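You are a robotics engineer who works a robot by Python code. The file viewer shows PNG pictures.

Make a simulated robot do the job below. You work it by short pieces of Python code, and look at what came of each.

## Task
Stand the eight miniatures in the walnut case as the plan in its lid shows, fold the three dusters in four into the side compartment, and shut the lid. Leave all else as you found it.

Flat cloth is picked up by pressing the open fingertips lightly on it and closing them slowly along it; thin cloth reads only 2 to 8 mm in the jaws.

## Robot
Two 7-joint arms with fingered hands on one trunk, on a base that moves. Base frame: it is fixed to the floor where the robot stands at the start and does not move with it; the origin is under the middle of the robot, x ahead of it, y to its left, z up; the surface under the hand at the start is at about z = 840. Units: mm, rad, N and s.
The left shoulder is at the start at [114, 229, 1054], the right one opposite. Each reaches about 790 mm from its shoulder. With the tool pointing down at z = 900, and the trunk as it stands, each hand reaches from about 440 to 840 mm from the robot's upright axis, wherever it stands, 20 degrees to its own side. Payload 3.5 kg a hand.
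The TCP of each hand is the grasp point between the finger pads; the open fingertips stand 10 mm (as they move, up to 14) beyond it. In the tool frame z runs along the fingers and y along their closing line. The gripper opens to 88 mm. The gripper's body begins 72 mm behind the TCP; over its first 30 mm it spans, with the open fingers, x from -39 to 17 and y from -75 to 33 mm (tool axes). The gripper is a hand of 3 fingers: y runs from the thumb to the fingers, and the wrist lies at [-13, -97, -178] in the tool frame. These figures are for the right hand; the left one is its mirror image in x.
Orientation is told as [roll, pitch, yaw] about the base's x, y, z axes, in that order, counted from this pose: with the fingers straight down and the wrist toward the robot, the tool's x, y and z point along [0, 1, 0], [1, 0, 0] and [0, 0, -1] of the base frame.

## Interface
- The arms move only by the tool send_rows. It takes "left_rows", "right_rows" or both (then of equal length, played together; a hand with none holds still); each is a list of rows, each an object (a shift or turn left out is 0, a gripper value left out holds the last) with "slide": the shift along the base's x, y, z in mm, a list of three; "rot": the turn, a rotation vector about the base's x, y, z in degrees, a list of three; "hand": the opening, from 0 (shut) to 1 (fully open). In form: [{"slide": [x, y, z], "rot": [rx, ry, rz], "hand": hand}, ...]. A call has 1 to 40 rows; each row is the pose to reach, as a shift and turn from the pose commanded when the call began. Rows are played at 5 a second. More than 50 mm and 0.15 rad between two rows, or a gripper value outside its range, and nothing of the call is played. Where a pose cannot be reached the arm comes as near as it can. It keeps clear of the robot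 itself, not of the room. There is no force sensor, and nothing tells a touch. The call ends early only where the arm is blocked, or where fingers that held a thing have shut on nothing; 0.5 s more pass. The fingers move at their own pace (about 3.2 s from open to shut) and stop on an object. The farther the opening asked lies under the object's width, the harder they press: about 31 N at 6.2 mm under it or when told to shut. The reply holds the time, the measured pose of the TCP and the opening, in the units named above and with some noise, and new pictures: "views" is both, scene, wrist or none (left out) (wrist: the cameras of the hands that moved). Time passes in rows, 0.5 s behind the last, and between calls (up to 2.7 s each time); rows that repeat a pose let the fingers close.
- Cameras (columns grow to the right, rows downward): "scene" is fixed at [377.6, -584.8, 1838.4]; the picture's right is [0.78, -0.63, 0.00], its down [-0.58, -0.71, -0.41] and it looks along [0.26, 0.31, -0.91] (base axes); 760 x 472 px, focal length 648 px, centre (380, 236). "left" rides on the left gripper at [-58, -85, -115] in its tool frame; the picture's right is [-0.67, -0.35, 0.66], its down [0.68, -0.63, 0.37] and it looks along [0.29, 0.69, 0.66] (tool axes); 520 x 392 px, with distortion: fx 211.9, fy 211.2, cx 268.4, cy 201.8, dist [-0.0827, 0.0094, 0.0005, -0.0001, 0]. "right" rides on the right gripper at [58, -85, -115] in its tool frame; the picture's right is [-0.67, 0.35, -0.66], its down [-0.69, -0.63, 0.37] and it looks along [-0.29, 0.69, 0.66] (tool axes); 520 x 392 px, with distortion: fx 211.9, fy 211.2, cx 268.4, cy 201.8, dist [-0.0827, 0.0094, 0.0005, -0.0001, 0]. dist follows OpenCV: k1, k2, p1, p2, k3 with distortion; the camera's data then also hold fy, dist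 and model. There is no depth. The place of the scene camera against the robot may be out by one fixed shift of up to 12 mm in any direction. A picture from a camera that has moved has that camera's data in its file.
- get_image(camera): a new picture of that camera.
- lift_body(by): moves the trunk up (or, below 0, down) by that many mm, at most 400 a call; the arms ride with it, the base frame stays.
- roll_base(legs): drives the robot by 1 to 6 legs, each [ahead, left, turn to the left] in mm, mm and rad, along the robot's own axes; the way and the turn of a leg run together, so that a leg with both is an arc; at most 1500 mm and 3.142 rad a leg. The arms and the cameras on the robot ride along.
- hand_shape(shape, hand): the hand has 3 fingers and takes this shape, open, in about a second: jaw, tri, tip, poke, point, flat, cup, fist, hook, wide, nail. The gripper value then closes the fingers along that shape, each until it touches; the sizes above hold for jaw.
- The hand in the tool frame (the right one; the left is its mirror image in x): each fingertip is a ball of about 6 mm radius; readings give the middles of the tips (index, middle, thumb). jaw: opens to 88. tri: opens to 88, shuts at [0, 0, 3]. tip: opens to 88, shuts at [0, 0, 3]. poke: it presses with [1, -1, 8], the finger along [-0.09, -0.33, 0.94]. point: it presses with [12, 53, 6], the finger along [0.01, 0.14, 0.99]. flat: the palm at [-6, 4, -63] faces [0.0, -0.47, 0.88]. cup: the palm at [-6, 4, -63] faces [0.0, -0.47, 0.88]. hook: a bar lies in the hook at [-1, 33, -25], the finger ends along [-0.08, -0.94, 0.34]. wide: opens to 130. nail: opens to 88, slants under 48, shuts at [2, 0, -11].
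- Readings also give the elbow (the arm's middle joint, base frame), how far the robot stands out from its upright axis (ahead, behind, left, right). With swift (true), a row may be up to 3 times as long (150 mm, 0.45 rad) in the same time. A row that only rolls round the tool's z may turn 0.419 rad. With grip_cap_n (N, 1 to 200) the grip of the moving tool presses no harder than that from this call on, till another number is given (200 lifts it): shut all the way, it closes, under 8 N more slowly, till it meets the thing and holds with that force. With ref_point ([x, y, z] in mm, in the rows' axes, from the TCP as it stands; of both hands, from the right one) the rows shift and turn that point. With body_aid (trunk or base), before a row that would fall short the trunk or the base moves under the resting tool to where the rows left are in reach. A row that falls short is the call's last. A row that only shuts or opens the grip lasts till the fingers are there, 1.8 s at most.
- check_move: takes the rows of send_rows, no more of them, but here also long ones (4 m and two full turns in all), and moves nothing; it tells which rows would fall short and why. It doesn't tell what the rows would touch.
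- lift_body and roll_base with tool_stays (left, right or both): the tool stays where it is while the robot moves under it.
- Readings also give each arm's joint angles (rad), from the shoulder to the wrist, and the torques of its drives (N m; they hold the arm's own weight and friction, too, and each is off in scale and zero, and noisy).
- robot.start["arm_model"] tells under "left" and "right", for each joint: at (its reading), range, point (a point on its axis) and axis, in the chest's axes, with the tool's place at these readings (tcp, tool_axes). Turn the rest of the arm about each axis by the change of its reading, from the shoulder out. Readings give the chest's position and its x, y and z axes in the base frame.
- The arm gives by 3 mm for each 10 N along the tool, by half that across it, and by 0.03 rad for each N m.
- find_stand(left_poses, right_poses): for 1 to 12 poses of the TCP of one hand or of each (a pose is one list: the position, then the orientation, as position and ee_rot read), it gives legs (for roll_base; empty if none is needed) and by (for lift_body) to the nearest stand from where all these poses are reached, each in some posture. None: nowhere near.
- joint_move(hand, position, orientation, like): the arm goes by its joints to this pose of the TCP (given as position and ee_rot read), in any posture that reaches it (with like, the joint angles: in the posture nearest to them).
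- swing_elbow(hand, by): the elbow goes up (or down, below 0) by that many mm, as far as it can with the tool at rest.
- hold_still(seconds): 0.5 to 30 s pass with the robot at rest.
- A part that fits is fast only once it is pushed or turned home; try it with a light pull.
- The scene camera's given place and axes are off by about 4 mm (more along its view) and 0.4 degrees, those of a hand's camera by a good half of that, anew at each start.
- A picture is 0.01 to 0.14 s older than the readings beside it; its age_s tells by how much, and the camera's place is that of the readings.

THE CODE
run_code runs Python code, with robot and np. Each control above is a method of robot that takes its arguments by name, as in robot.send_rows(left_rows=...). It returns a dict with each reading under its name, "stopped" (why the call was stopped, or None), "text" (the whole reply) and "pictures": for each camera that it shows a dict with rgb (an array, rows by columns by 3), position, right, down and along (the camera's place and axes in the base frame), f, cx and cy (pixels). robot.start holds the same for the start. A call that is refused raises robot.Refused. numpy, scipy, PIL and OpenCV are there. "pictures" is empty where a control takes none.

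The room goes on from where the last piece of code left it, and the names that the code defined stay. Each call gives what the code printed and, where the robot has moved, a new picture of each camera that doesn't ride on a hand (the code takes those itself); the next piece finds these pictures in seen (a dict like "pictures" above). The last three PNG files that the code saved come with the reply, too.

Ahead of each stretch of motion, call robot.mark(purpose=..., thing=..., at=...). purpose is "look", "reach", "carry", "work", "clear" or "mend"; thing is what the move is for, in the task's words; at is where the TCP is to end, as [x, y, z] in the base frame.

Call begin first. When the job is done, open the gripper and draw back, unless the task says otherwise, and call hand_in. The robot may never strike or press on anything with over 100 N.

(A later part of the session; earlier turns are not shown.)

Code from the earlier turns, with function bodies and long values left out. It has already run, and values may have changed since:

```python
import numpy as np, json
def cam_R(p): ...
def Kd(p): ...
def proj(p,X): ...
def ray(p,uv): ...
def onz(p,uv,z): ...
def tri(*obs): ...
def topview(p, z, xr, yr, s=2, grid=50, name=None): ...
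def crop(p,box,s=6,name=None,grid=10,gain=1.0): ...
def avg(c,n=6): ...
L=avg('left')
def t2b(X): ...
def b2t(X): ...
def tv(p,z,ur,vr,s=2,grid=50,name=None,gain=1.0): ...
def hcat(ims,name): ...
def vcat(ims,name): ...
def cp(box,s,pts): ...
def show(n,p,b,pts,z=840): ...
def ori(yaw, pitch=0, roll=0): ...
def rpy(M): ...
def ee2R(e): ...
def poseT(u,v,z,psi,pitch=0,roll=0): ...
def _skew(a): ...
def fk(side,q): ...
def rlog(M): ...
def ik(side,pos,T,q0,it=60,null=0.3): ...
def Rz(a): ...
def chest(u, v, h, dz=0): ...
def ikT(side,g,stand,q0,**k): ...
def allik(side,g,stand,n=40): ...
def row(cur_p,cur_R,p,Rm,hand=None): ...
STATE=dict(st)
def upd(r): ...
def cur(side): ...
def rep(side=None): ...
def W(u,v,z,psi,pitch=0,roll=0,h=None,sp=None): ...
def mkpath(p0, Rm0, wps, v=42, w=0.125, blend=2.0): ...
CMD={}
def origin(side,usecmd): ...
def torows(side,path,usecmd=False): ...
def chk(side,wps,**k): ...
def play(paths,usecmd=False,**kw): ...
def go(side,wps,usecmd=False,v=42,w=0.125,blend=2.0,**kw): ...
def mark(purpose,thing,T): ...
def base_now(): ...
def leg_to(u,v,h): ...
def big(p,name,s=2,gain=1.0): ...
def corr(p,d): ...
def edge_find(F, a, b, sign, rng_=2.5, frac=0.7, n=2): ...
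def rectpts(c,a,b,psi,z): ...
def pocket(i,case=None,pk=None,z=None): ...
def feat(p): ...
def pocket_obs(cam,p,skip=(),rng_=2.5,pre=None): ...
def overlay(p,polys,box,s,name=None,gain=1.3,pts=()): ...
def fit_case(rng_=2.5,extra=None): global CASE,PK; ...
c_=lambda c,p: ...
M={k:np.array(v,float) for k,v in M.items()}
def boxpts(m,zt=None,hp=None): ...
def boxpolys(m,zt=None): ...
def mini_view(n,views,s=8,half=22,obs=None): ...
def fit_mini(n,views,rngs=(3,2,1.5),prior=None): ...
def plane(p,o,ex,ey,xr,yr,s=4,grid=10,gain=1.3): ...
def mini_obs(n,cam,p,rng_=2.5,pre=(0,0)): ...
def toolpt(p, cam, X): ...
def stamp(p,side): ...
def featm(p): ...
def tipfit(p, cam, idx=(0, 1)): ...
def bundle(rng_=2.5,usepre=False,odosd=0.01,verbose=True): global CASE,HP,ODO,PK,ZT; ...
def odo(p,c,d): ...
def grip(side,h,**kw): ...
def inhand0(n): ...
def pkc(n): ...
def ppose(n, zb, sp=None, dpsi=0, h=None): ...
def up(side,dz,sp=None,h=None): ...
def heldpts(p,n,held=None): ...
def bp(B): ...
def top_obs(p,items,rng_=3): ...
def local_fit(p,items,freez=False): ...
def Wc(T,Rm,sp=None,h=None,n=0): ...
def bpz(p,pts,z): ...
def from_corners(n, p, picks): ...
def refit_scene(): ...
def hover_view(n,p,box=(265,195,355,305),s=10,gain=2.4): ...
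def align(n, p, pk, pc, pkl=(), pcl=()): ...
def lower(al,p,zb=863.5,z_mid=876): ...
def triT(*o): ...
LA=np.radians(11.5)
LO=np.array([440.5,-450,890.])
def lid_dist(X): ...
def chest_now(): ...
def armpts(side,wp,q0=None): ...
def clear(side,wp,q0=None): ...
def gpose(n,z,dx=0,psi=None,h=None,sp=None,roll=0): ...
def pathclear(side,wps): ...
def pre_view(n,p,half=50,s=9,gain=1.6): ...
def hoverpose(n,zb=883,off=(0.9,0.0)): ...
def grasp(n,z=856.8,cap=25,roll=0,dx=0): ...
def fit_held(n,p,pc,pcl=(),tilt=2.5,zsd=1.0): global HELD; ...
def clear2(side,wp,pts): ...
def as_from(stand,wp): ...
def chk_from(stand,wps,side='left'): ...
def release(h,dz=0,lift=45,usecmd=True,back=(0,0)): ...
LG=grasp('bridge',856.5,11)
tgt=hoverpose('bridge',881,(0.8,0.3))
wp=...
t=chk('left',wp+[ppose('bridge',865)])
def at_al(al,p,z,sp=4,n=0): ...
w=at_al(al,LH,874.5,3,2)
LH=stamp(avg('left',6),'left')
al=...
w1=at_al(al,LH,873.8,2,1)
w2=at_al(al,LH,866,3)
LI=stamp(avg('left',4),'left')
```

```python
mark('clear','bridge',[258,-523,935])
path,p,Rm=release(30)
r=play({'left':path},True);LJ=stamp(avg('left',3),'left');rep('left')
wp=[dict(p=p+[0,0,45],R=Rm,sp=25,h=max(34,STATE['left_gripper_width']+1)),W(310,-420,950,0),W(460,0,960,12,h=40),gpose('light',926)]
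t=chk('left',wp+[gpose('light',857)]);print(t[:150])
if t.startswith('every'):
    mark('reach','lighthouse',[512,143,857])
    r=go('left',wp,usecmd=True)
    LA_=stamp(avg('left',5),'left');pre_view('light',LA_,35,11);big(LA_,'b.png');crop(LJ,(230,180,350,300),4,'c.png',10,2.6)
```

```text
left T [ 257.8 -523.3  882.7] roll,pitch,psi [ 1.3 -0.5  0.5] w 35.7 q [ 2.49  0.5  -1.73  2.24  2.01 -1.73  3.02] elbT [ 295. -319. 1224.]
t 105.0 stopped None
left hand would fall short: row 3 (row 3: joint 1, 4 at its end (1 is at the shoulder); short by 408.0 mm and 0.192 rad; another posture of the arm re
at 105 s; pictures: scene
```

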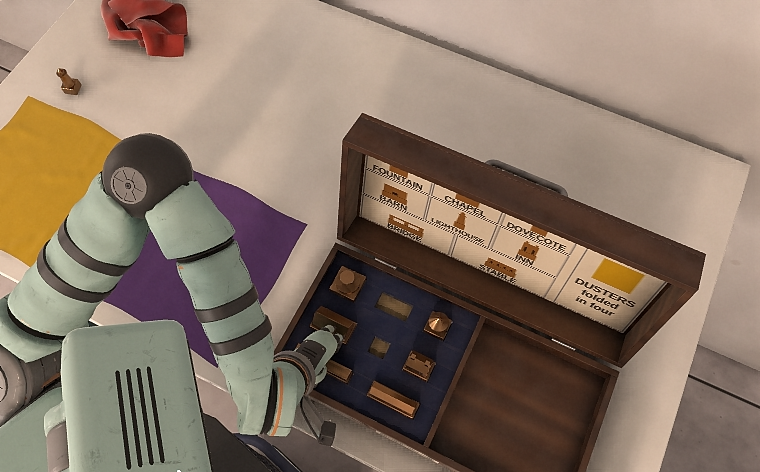

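```python
wp=[dict(p=p+[0,0,45],R=Rm,sp=25,h=max(34,STATE['left_gripper_width']+1)),W(345,-450,945,-3),W(470,-270,950,0),W(500,60,955,12,h=40),gpose('light',926)]
t=chk('left',wp+[gpose('light',857)]);print(t[:150]);pathclear('left',wp)
if t.startswith('every'):
    mark('reach','lighthouse',[512,143,857])
    r=go('left',wp,usecmd=True)
    LA_=stamp(avg('left',5),'left');pre_view('light',LA_,35,11);big(LA_,'b.png');crop(LJ,(230,180,350,300),4,'c.png',10,2.6)
```

```text
every row is in reach
left fingertips at the last pose, as now bent (base frame): [[427.0, 359.0, 853.0], [415.0, 367.0, 853.0], [386.0, 330.0, 854.0]
lid room {'cam': 132, 'palm': 80, 'knuck': 49, 'tip': 52, 'wrist': 143, 'j6': 156, 'fore0.3': 199, 'fore0.7': 237, 'fore1.0': 284} ik err 0.4 margin 0.17
left T [513.8 142.2 925.8] roll,pitch,psi [-0.3 -0.2 15.8] w 38.9 q [ 2.06  2.1  -1.92  1.37  1.97 -1.03  0.49] elbT [ 132.   70. 1113.]
t 110.6 stopped None
model px [[342.2, 264.7], [328.8, 245.5], [311.6, 259.5], [323.4, 279.2], [335.2, 262.0], [321.5, 241.8], [303.7, 256.7], [315.4, 277.4]]
at 111 s; pictures: scene, a.png, b.png, c.png
```

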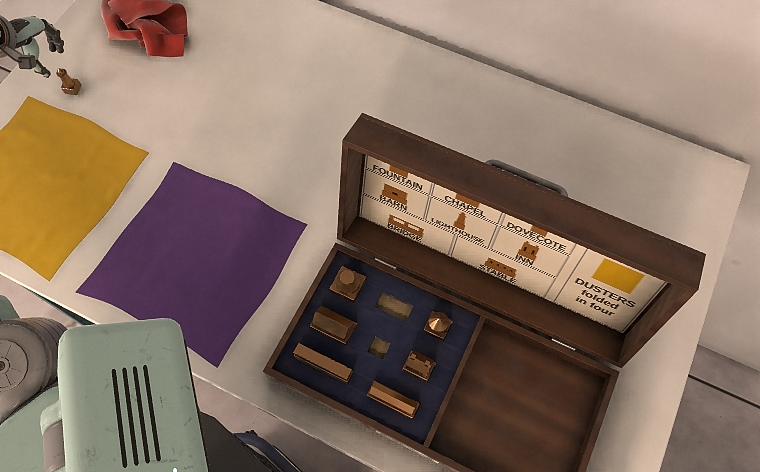

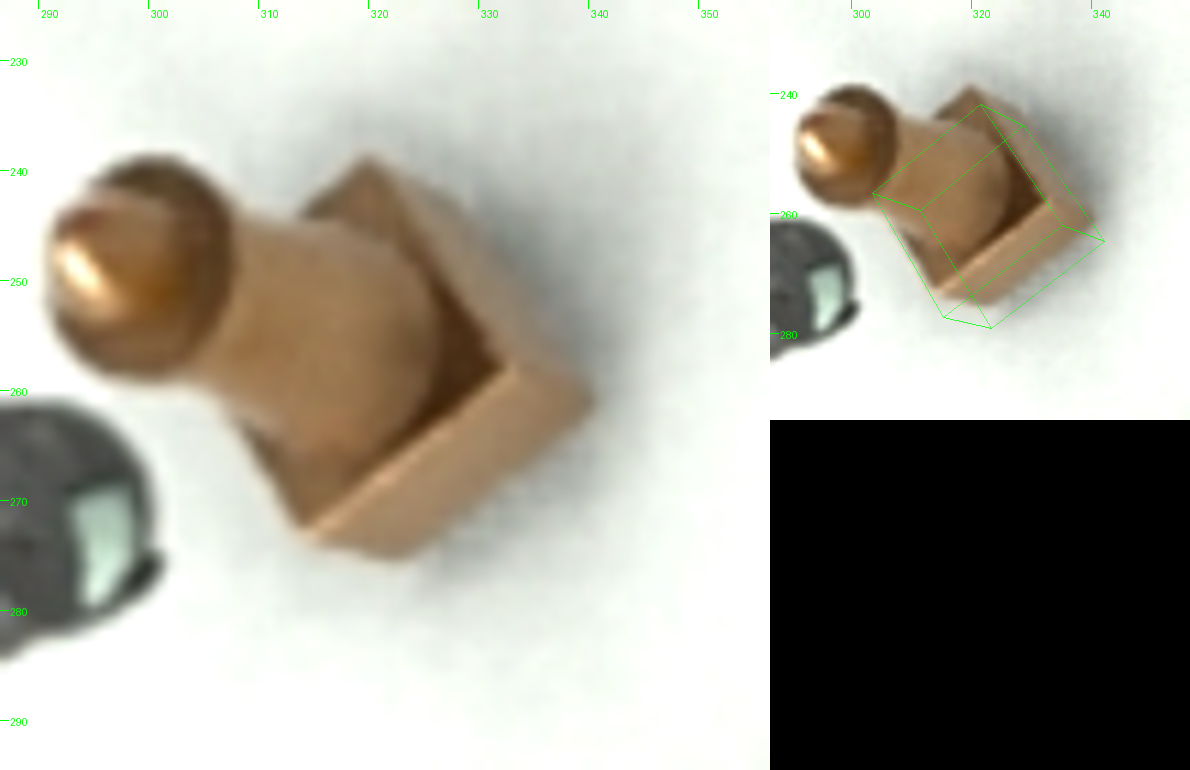

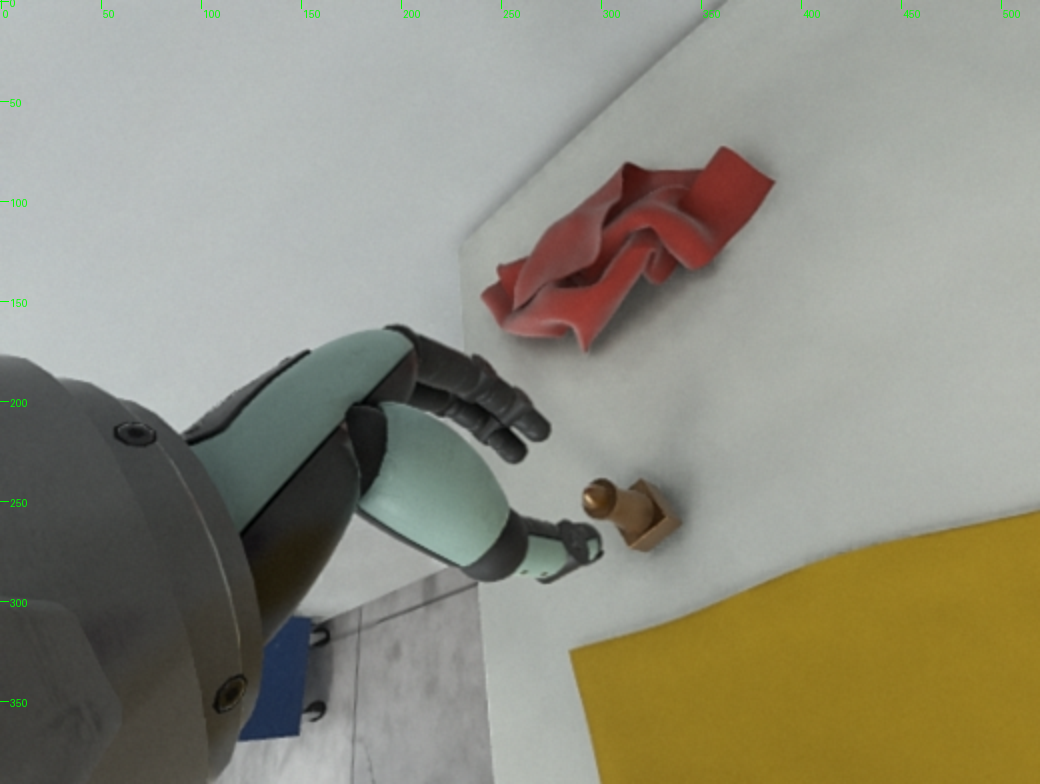

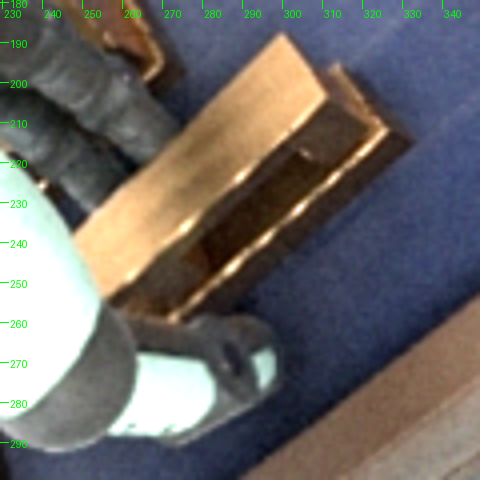

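```python
LRED2=LA_;SCL=avg('scene',6)
from_corners('light',LA_,{0:(340.8,261.3),3:(323,275.6),4:(333,258),5:(320,238.4),7:(314.3,273.5)})
LG=grasp('light',856.5,11,dx=-0.8);pre_view('light',LG,38,9);LRED3=LG
```

```text
light [516.3 143.4  16.5  24.2  24.2] res [-0.1 -0.4 -0.7  0.1  0.7 -0.  -0.   0.1  0.1  0.1]
left T [517.3 141.2 856.8] roll,pitch,psi [ 0.3  0.1 16.4] w 38.9 q [ 1.94  2.04 -2.06  1.39  1.94 -0.74  0.46] elbT [ 148.   67. 1113.]
t 112.3 stopped None
left T [517.4 141.4 856.7] roll,pitch,psi [ 0.2  0.1 16.4] w 21.6 q [ 1.94  2.04 -2.06  1.39  1.94 -0.74  0.46] elbT [ 148.   67. 1113.]
t 114.1 stopped None
[[-4.9, 15.8, 3.1], [8.8, 17.3, 3.5], [0.0, -17.4, 2.3]]
model px [[302.8, 250.0], [288.8, 226.5], [268.8, 245.2], [280.1, 269.4], [290.1, 245.3], [276.4, 220.7], [255.6, 240.8], [266.4, 266.3]]
at 114 s; pictures: scene, a.png
```

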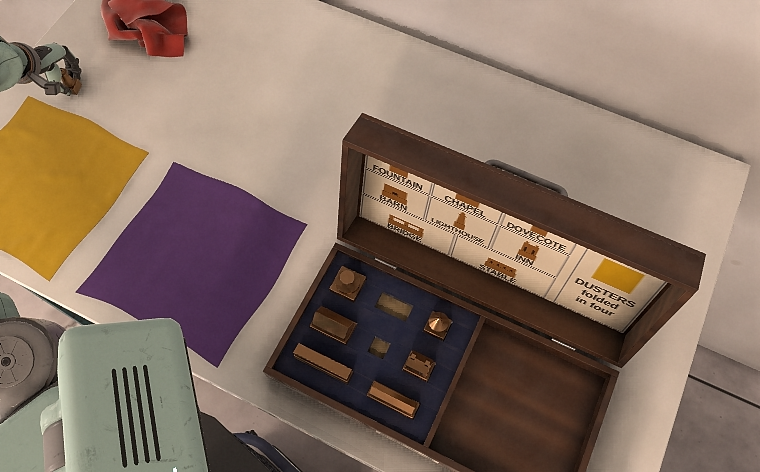

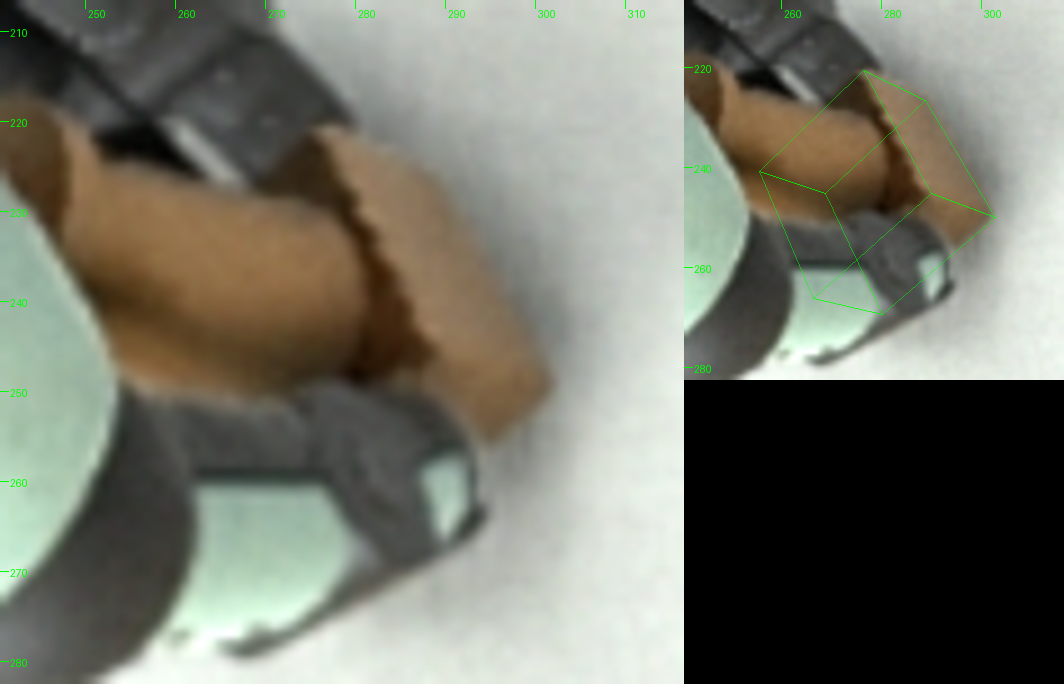

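```python
HELD=inhand0('light')
fit_held('light',LG,{0:(302.2,249.5),4:(289,245),5:(276,220.3)},tilt=1,zsd=.3)
tgt=hoverpose('light',881,(1.2,0.4))
wp=[dict(up('left',50,25)),W(480,-240,945,3),W(345,-460,950,0),dict(tgt,p=tgt['p']+t2b([0,8,42])),dict(tgt,sp=18)]
t=chk('left',wp+[ppose('light',865)]);print(t[:100]);pathclear('left',wp)
if t.startswith('every'):
    mark('carry','lighthouse',b2t(ppose('light',865)['p']))
    r=go('left',wp);print(STATE['left_fingertips'])
    LH=stamp(avg('left',6),'left');hover_view('light',LH,(260,205,325,285),12,2.8)
```

```text
in hand: change [ 0.14  0.65 -0.   -0.5   0.18 -0.59] res [-0.1  0.1  0.2 -0.  -0.  -0. ] t [ 2.4  0.1 16. ]
every row is in reach
left fingertips at the last pose, as now bent (base frame): [[549.0, -396.0, 8
lid room {'cam': 131, 'palm': 79, 'knuck': 49, 'tip': 52, 'wrist': 142, 'j6': 155, 'fore0.3': 192, 'fore0.7': 202, 'fore1.0': 230} ik err 0.3 margin 0.18
left T [ 316.  -586.3  897.4] roll,pitch,psi [ 0.6 -0.1  0.3] w 21.1 q [ 2.42  0.46 -1.71  1.92  1.99 -1.72  2.74] elbT [ 305. -330. 1202.]
t 120.2 stopped None
[[-4.9, 15.8, 3.1], [8.8, 17.0, 2.7], [-1.1, -16.5, 2.5]]
model pocket px [[312.1, 252.7], [296.7, 227.4], [275.1, 247.0], [287.6, 273.1]]
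model piece px [[302.4, 249.4], [288.8, 225.9], [268.9, 244.4], [279.9, 268.6], [289.6, 244.8], [276.3, 220.1], [255.7, 240.0], [266.1, 265.5]]
at 120 s; pictures: scene, a.png
```

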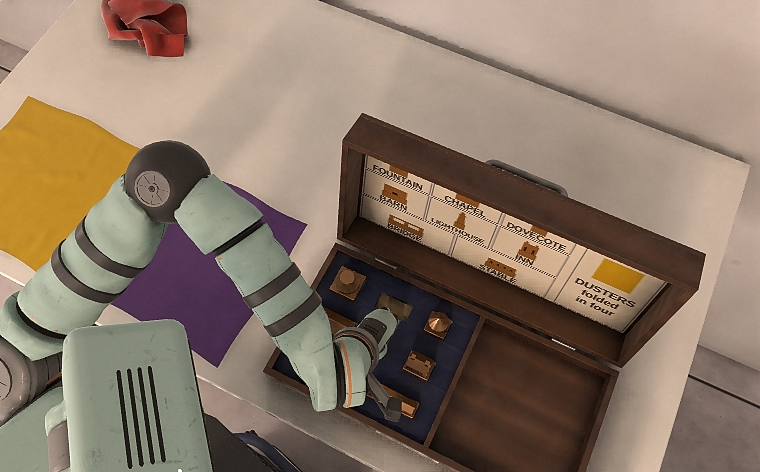

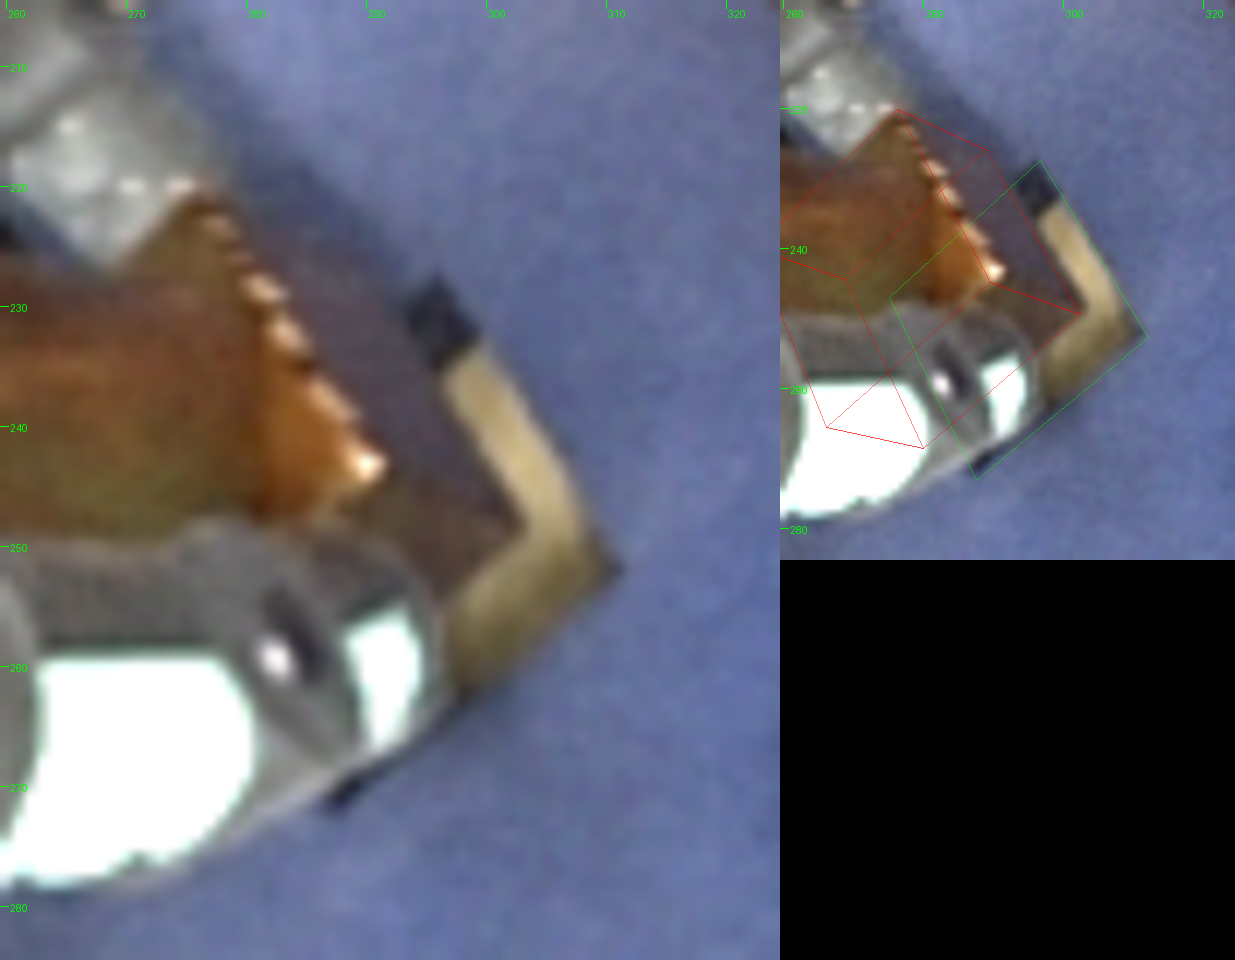

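```python
al=align('light',LH,{0:(311.5,251.8),1:(295.9,227.3),3:(287.4,272.7)},{0:(303.5,248.3),5:(276.4,219.8),4:(291.3,243.3)},pcl=[(0,1,(296.2,236)),(0,3,(297.5,253.8))])
lower(al,LH,865.5)
LI=stamp(avg('left',4),'left');hover_view('light',LI,(260,205,325,285),8,2.8)
```

```text
pocket [ 3.1581e+02 -5.8399e+02  3.8000e-01  2.6540e+01  2.6500e+01] res [-0.   0.3  0.2 -0.1 -0.1 -0.2  0.   0.   0.3] 
piece [ 315.83 -584.67] 1.96 dx [-0.36 -0.93  2.13] res [ 0.2 -0.1  0.3 -0.2 -0.4  0.1 -0.2 -0.   0.5]
shift [-0.02  0.68] turn -1.58
want [ 316.  -585.6  881.5]
left T [ 315.1 -585.7  882.9] roll,pitch,psi [ 0.7  0.  -1.2] w 20.6 q [ 2.39  0.46 -1.72  1.94  1.93 -1.7   2.74] elbT [ 310. -332. 1193.]
t 121.6 stopped None
[[-4.9, 15.8, 3.1], [8.8, 17.0, 2.7], [0.1, -17.0, 2.6]]
model pocket px [[301.6, 246.8], [285.7, 221.2], [263.8, 242.7], [276.5, 269.4]]
model piece px [[302.3, 249.6], [288.7, 226.0], [268.8, 244.4], [279.8, 268.7], [289.4, 244.9], [276.2, 220.2], [255.5, 240.1], [265.9, 265.6]]
at 122 s; pictures: scene, a.png
```

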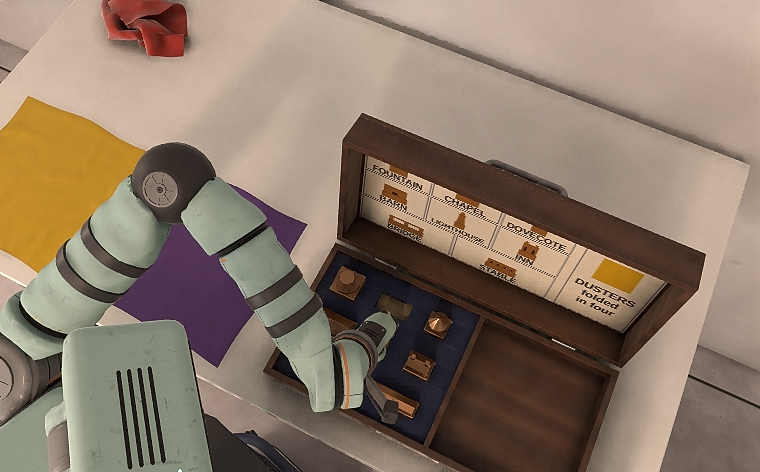

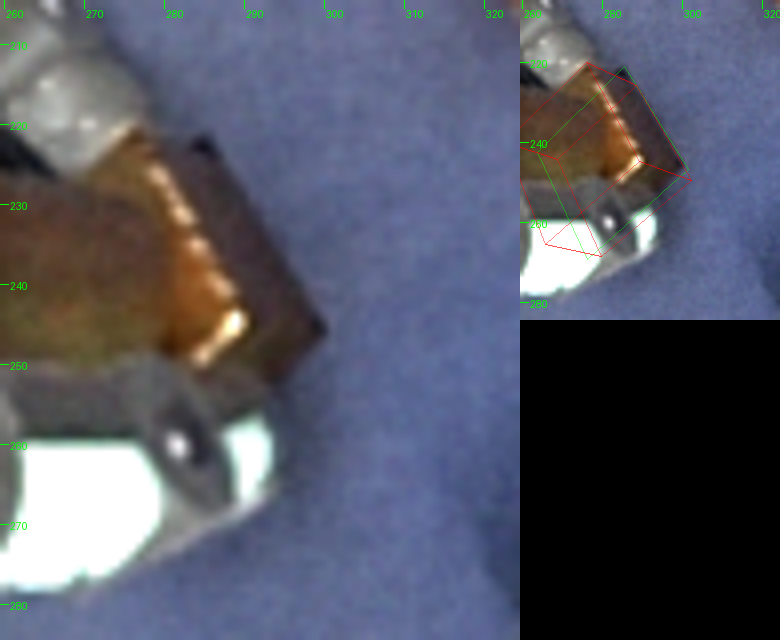

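```python
def lidpolys(depth=56,ln=225,ang=None):
    a=LA if ang is None else ang;U=np.array([np.sin(a),0,np.cos(a)]);D=np.array([np.cos(a),0,-np.sin(a)])
    s=np.array([LO,LO+ln*U,LO+ln*U+depth*D,LO+depth*D]);t=s+[0,-467,0]
    return [s,t]+[np.array([s[i],t[i]]) for i in range(4)]
hcat([overlay(c_('left',L),lidpolys(),(290,70,420,190),6,None,1.6),overlay(c_('scene',SCL),lidpolys(),(320,100,420,260),5,None,1.4)],'a.png')
cpath=[(480,-310,960,-20,0,0),(590,-320,955,-65,0,0),(645,-400,940,-110,0,0),(625,-495,915,-140,-5,0),(572,-536,900,-143,-5,0),(560,-524,857,-143,-3,0)]
print(ori(0,-10)@np.array([0,0,-100]))
def simpath(stand,gs,q0,step=35):
    q=np.array(q0);gs=np.array(gs,float);best={};mm=9;em=0
    for a,b in zip(gs[:-1],gs[1:]):
        n=int(max(np.linalg.norm(b[:3]-a[:3])/step,abs(b[3]-a[3])/8,1))
        for k in range(1,n+1):
            g=a+(b-a)*k/n;q,e,m,pts=ikT('left',g,stand,q,it=30);mm=min(mm,m);em=max(em,e)
            d=clear2('left',W(*g),pts)
            for kk in d:best[kk]=min(best.get(kk,999),d[kk])
    return q,round(em,1),round(mm,2),best
res=[]
for u in (-60,-20):
  for v in (-480,-420,-360,-300):
    for h in (-45,-35,-25,-15):
        q,e,m,b=simpath((u,v,h),cpath,[1.9,1.1,-1.4,1.8,1.7,-1.6,1.8])
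        q2,e2,m2,_=ikT('left',(384,-578,890,0),(u,v,h),[2.3,.5,-1.5,2,2,-2,2.8],it=80)
        res.append((e,u,v,h,m,q.round(1).tolist(),min(b[k] for k in b if k[0] in 'fjwc'),'pocket',round(e2),round(m2,2)))
for x in res:
    if x[0]<25:print(*x)
print(b)
```

```text
[-17.36481777   0.          98.4807753 ]
19.2 -60 -420 -35 0.01 [1.2, 1.0, -0.4, 1.2, 2.7, -2.3, -0.5] 31 pocket 0 0.17
0.4 -60 -360 -45 0.01 [1.1, 1.0, -0.3, 1.3, 2.6, -2.3, -0.5] 41 pocket 0 0.14
0.4 -60 -360 -35 0.11 [1.3, 0.8, -0.4, 1.1, 2.6, -2.3, -0.5] 28 pocket 0 0.26
0.4 -60 -300 -45 0.06 [1.2, 0.9, -0.3, 1.1, 2.5, -2.3, -0.5] 38 pocket 0 0.23
14.2 -60 -300 -35 0.15 [1.5, 0.6, -0.4, 0.8, 2.4, -2.3, -0.6] 17 pocket 0 0.35
0.3 -20 -480 -15 0.04 [1.4, 0.6, -0.6, 1.1, 2.6, -2.4, -0.5] 20 pocket 0 0.24
16.7 -20 -420 -35 0.01 [1.1, 1.0, -0.4, 1.5, 2.6, -2.2, -0.5] 48 pocket 0 0.1
0.4 -20 -420 -25 0.07 [1.3, 0.7, -0.5, 1.2, 2.6, -2.3, -0.5] 39 pocket 0 0.21
3.5 -20 -360 -35 0.01 [1.2, 0.8, -0.4, 1.3, 2.5, -2.2, -0.4] 47 pocket 0 0.2
0.3 -20 -360 -25 0.09 [1.4, 0.5, -0.5, 1.0, 2.5, -2.3, -0.5] 33 pocket 0 0.27
0.3 -20 -300 -35 0.06 [1.4, 0.7, -0.4, 1.1, 2.4, -2.2, -0.4] 46 pocket 0 0.27
19.9 -20 -300 -25 0.15 [1.6, 0.3, -0.4, 0.7, 2.3, -2.3, -0.6] 6 pocket 0 0.34
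{'cam': 73, 'palm': 31, 'knuck': 19, 'tip': 34, 'thumb': 41, 'wrist': 71, 'j6': 56, 'f0.25': 13, 'f0.50': 32, 'f0.75': 73, 'f1.00': 124}
at 122 s; pictures: a.png
```

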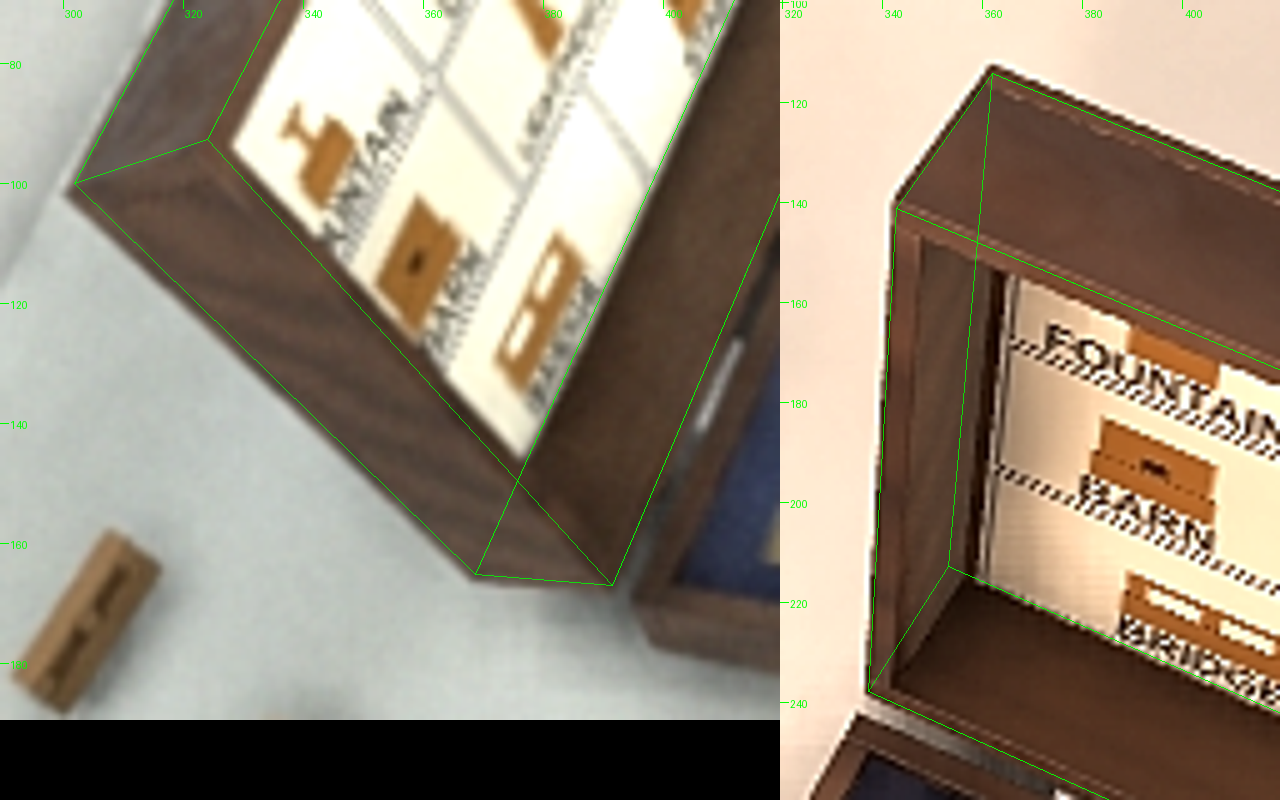

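```python
cw=[W(*g) for g in cpath]
back=[W(384,-578,890,0)]
for stand in [(-50,-360,-35),(-40,-370,-30),(-30,-380,-28),(-30,-330,-33),(-20,-400,-25)]:
    a=[as_from(stand,w) for w in cw+cw[-2::-1]+[W(400,-400,960,-5),W(384,-578,940,0),W(384,-578,882,0)]]
    t=chk('left',[W(316,-585,945,0),W(400,-400,960,-5)]+a);print(stand,t.split('\n')[0][:260])
```

```text
(-50, -360, -35) left hand would fall short: row 14, 15, 16 (row 14: joint 2, 4 at its end (1 is at the shoulder); short by 81.0 mm and 0.175 rad; another posture of the arm reaches the last pose; with body_aid the robot looks for a place from which the rows are in reach)
(-40, -370, -30) left hand would fall short: row 15, 16 (row 15: joint 2 at its end (1 is at the shoulder); short by 131.0 mm and 0.07 rad; another posture of the arm reaches the last pose; with body_aid the robot looks for a place from which the rows are in reach)
(-30, -380, -28) left hand would fall short: row 15, 16 (row 15: joint 2 at its end (1 is at the shoulder); short by 136.0 mm and 0.07 rad; another posture of the arm reaches the last pose; with body_aid the robot looks for a place from which the rows are in reach)
(-30, -330, -33) left hand would fall short: row 14, 15 (row 14: joint 4 at its end (1 is at the shoulder); short by 107.0 mm and 0.227 rad; another posture of the arm reaches the last pose; with body_aid the robot looks for a place from which the rows are in reach)
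(-20, -400, -25) left hand would fall short: row 15, 16 (row 15: joint 2 at its end (1 is at the shoulder); short by 138.0 mm and 0.07 rad; another posture of the arm reaches the last pose; with body_aid the robot looks for a place from which the rows are in reach)
at 122 s; pictures: scene
```

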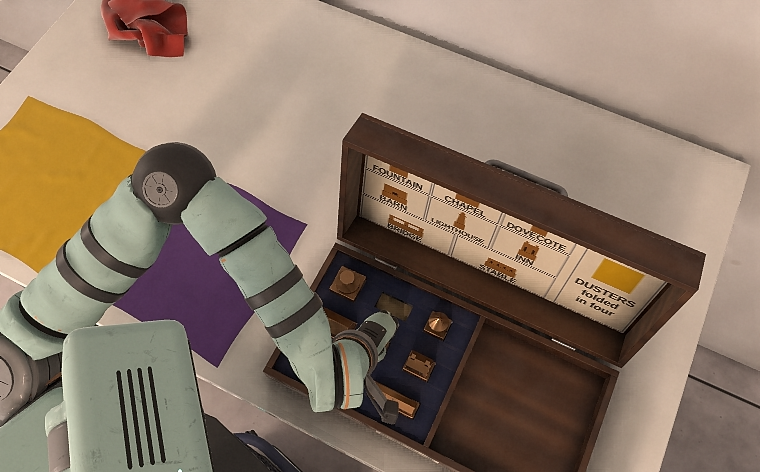

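```python
SB=(-45,-365,-32)
mark('clear','lighthouse',[316,-585,940])
path,p,Rm=release(37)
wA=as_from(SB,W(590,-320,960,-60));print(b2t(wA['p']))
wp=[dict(p=p+[0,0,58],R=Rm,sp=25,h=42),W(350,-460,955,-5),W(450,-320,960,-20),wA]
t=chk('left',wp);print(t[:100]);pathclear('left',wp)
if t.startswith('every'):
    r=play({'left':path},True);LJ=stamp(avg('left',3),'left');rep('left')
    wp[0]['h']=max(42,STATE['left_gripper_width']+1)
    mark('reach','chapel',[560,-524,857])
    r=go('left',wp,usecmd=True)
    if not r['stopped']:
        r=upd(robot.roll_base(legs=[leg_to(*SB)]));CMD.clear();print(base_now());rep()
        LA_=stamp(avg('left',4),'left');big(LA_,'b.png');crop(LJ,(260,205,325,285),5,'c.png',10,2.6)
```

```text
[ 491.0770977  -184.88459877  960.        ]
every row is in reach
left fingertips at the last pose, as now bent (base frame): [[537.0, 31.0, 955
lid room {'cam': 152, 'palm': 72, 'knuck': 37, 'tip': 41, 'wrist': 139, 'j6': 153, 'fore0.3': 187, 'fore0.7': 198, 'fore1.0': 225} ik err 0.3 margin 0.2
left T [ 315.3 -585.3  882.3] roll,pitch,psi [ 0.7 -0.1 -1.2] w 43.4 q [ 2.39  0.46 -1.72  1.94  1.93 -1.7   2.74] elbT [ 310. -331. 1192.]
t 123.1 stopped None
left T [ 491.  -184.7  959.3] roll,pitch,psi [  0.1   0.  -43. ] w 42.3 q [ 1.87  1.92 -1.46  1.92  2.23 -1.09  0.2 ] elbT [ 185.   48. 1128.]
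t 127.3 stopped None
(np.float64(-46.21033652466611), np.float64(-365.2960645808782), np.float64(-31.93278932108296))
left T [ 587.7 -323.8  960.6] roll,pitch,psi [ -0.1   0.1 -59.9] w 42.3 q [ 1.87  1.92 -1.46  1.92  2.24 -1.1   0.2 ] elbT [ 364.  -11. 1128.]
right T [   9.9 -924.4 1210.8] roll,pitch,psi [  0.2   0.  -31.7] w 87.7 q [-0.87  1.85  2.27  1.61 -2.46  2.66  2.39] elbT [-221. -870. 1140.]
t 128.8 stopped None
at 129 s; pictures: scene, b.png, c.png
```

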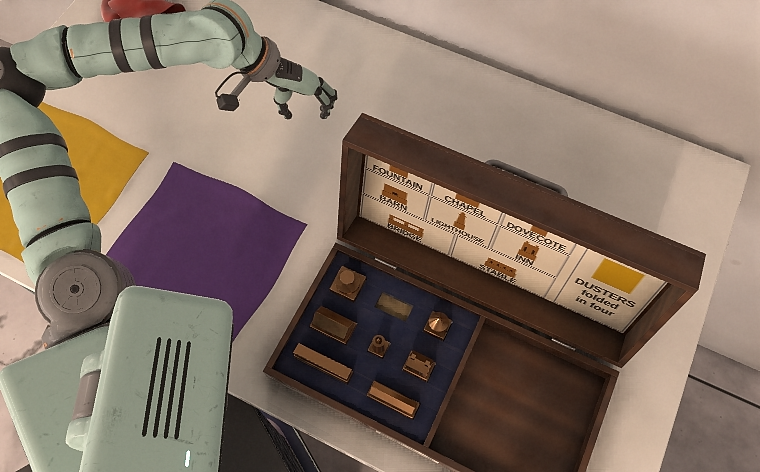

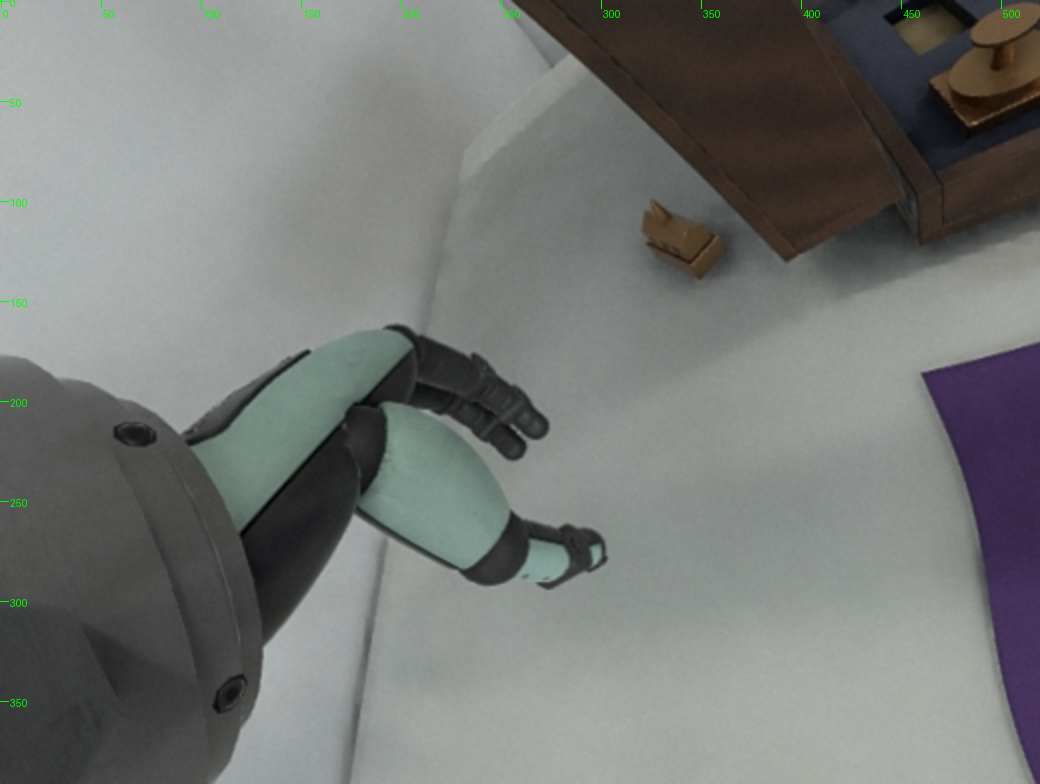

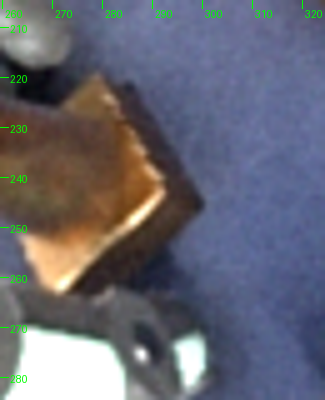

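```python
LCH=LA_
hcat([crop(LCH,(312,92,372,147),11,None,10,1.8),overlay(c_('left',LCH),lidpolys(58)+boxpolys(M['chap']),(250,0,480,150),4,None,1.8)],'a.png')
print(proj(c_('left',LCH),t2b(boxpts(M['chap']))).round(1).tolist())
print(chk('left',cw[2:])[:200])
print(simpath(base_now(),[(588,-324,960,-60,0,0)]+cpath[2:],STATE['left_joint angles']))
```

```text
[[337.9, 114.4], [326.8, 127.7], [350.1, 138.6], [362.7, 123.8], [333.3, 107.6], [322.0, 121.5], [345.5, 131.9], [358.6, 116.5]]
every row is in reach
left fingertips at the last pose, as now bent (base frame): [[713.0, -259.0, 855.0], [725.0, -266.0, 855.0], [743.0, -212.0, 852.0]]
(array([ 1.34217721,  0.73109882, -0.44690133,  1.10620429,  2.53339662,
       -2.30355021, -0.48918078]), np.float64(0.4), np.float64(0.17), {'cam': 73, 'palm': 31, 'knuck': 19, 'tip': 34, 'thumb': 41, 'wrist': 71, 'j6': 74, 'f0.25': 39, 'f0.50': 32, 'f0.75': 67, 'f1.00': 59})
at 129 s; pictures: scene, a.png
```

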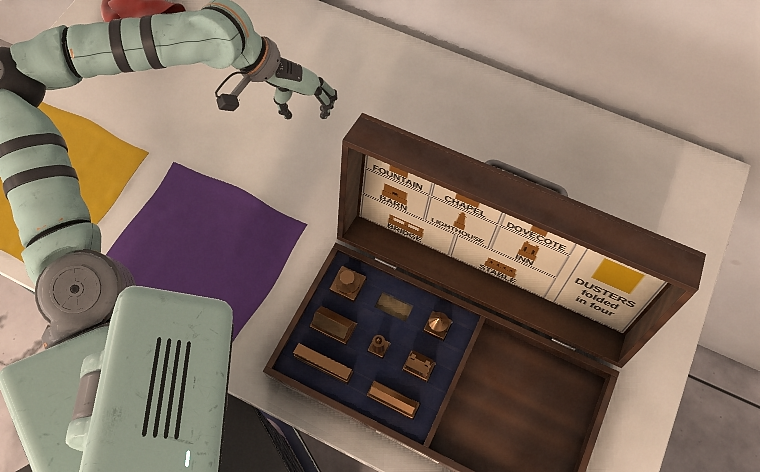

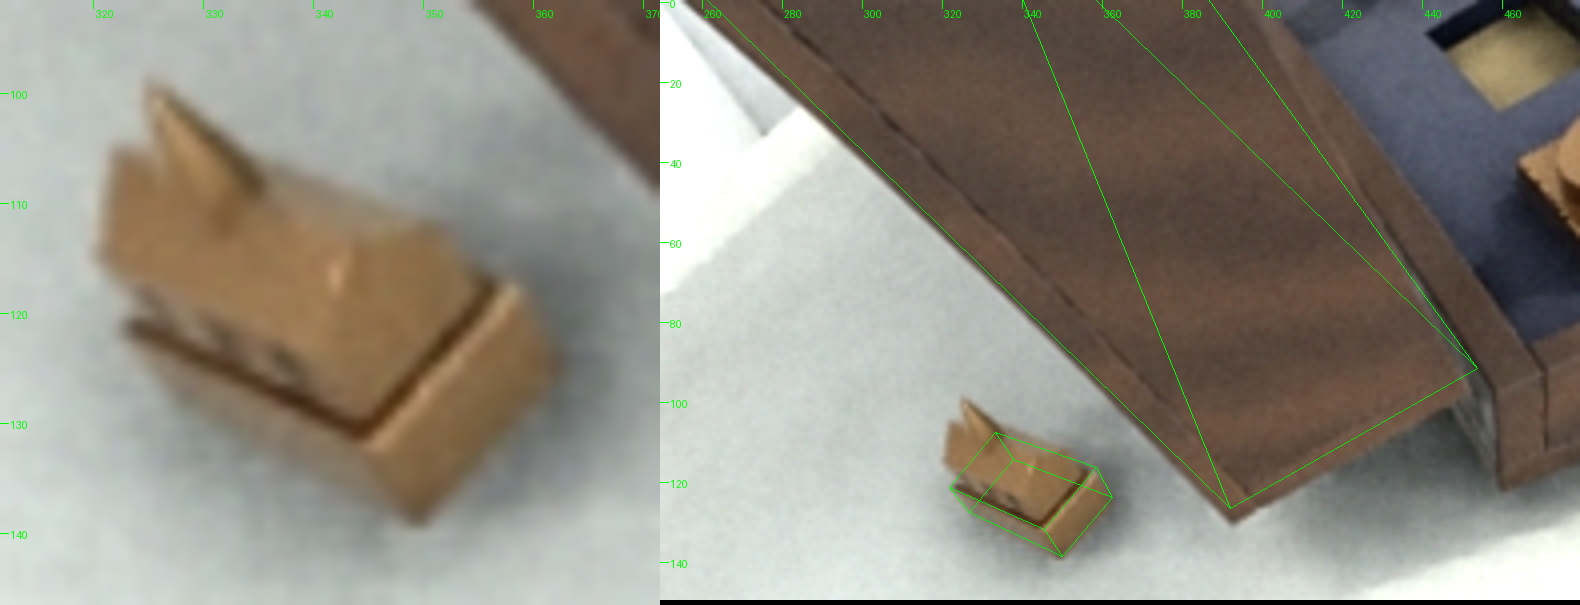

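```python
from_corners('chap',LCH,{2:(349.6,139.6),3:(363,124.5),7:(358.2,116.7),6:(344.8,132),5:(322,121.3)})
def real_clear(side='left'):
    c,Cm=chest_now();pts=b2t(fk(side,STATE[side+'_joint angles'])[2]@Cm.T+c);p,Rm=cur(side);print(clear2(side,dict(p=p,R=Rm),pts),'j6',pts[5].round(0))
mark('reach','chapel',[560,-524,857])
r=go('left',[W(645,-400,945,-110,-2),W(638,-450,930,-130,-4)]);real_clear()
LA_=stamp(avg('left',4),'left');big(LA_,'b.png')
print(simpath(base_now(),[(638,-450,930,-130,-4,0)]+cpath[3:],STATE['left_joint angles']))
```

```text
chap [ 557.1 -520.7   35.8   26.3   51.5] res [ 0.  -0.5 -0.4 -0.2  0.2  0.3  0.2  0.4  0.1 -0. ]
left T [ 639.2 -449.5  929.1] roll,pitch,psi [   0.    -4.  -130.1] w 42.3 q [ 1.61  1.04 -0.88  0.84  2.86 -2.18 -0.67] elbT [ 481. -217. 1044.]
t 131.6 stopped None
{'cam': 154, 'palm': 94, 'knuck': 88, 'tip': 100, 'thumb': 112, 'wrist': 136, 'j6': 143, 'f0.25': 117, 'f0.50': 120, 'f0.75': 147, 'f1.00': 155} j6 [ 717. -371. 1103.]
(array([ 1.34239384,  0.73106766, -0.44685004,  1.10548308,  2.53349907,
       -2.30392127, -0.48945821]), np.float64(0.4), np.float64(0.17), {'cam': 73, 'palm': 31, 'knuck': 19, 'tip': 34, 'thumb': 41, 'wrist': 71, 'j6': 74, 'f0.25': 39, 'f0.50': 32, 'f0.75': 67, 'f1.00': 59})
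at 132 s; pictures: scene, b.png
```

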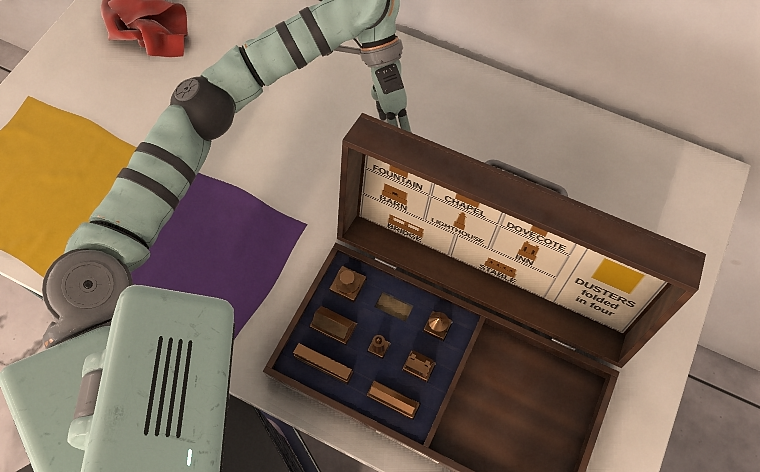

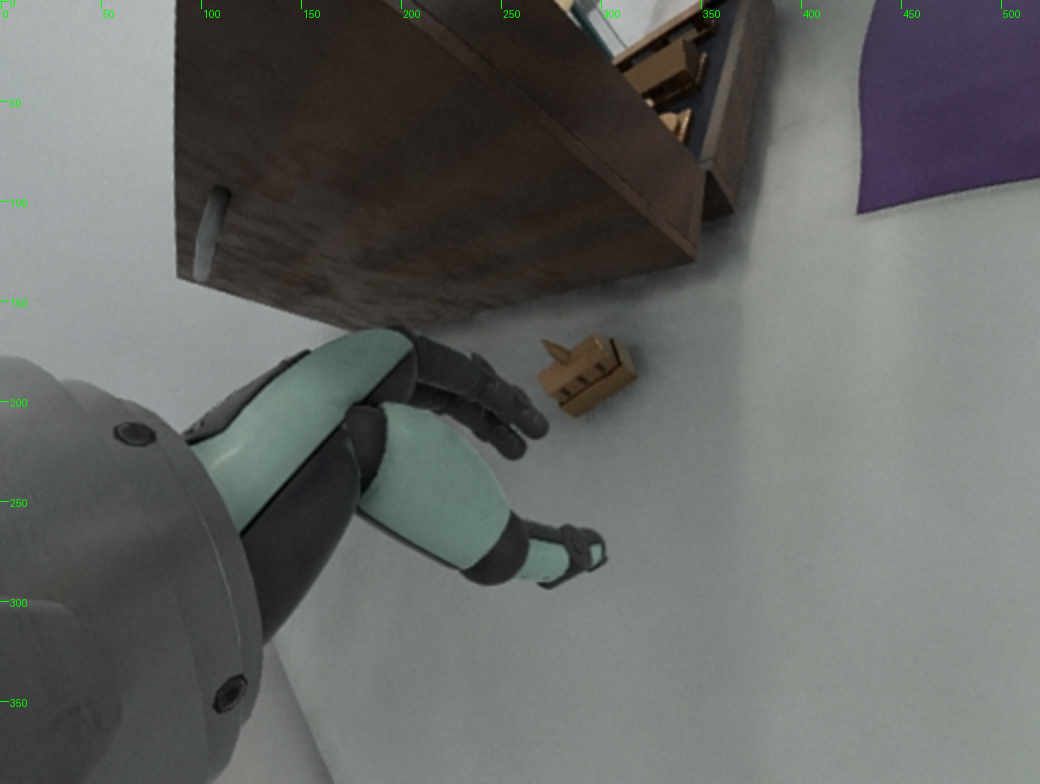

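```python
LCH2=LA_
M['chap'][2]-=180
def cpose(along,z,pitch=-3,across=0,sp=None,h=None):
    m=M['chap'];c=m[:2]+Rz(m[2])[:2,:2]@[across,along];return W(c[0],c[1],z,m[2],pitch,0,sp=sp,h=h)
print(b2t(cpose(20,902)['p']))
wp=[cpose(20,915,-5,-55),cpose(20,902,-5,0,sp=20)]
print(chk('left',wp+[cpose(2,857)])[:100])
r=go('left',wp);real_clear()
LA_=stamp(avg('left',5),'left');pre_view('chap',LA_,48,9,2.0);big(LA_,'b.png',2,1.3)
```

```text
[ 568.79046462 -536.93938494  902.        ]
every row is in reach
left fingertips at the last pose, as now bent (base frame): [[709.0, -259.0, 8
left T [ 569.2 -536.7  902.3] roll,pitch,psi [  -0.3   -5.  -143.8] w 42.3 q [ 1.56  0.83 -0.74  0.97  2.76 -2.21 -0.61] elbT [ 478. -270. 1009.]
t 134.1 stopped None
{'cam': 75, 'palm': 34, 'knuck': 20, 'tip': 32, 'thumb': 78, 'wrist': 77, 'j6': 78, 'f0.25': 39, 'f0.50': 39, 'f0.75': 80, 'f1.00': 119} j6 [ 666. -478. 1073.]
model px [[366.5, 238.1], [348.6, 217.1], [307.3, 251.9], [319.8, 274.6], [358.8, 231.7], [340.6, 210.2], [297.7, 247.2], [309.9, 270.8]]
at 134 s; pictures: scene, a.png, b.png
```

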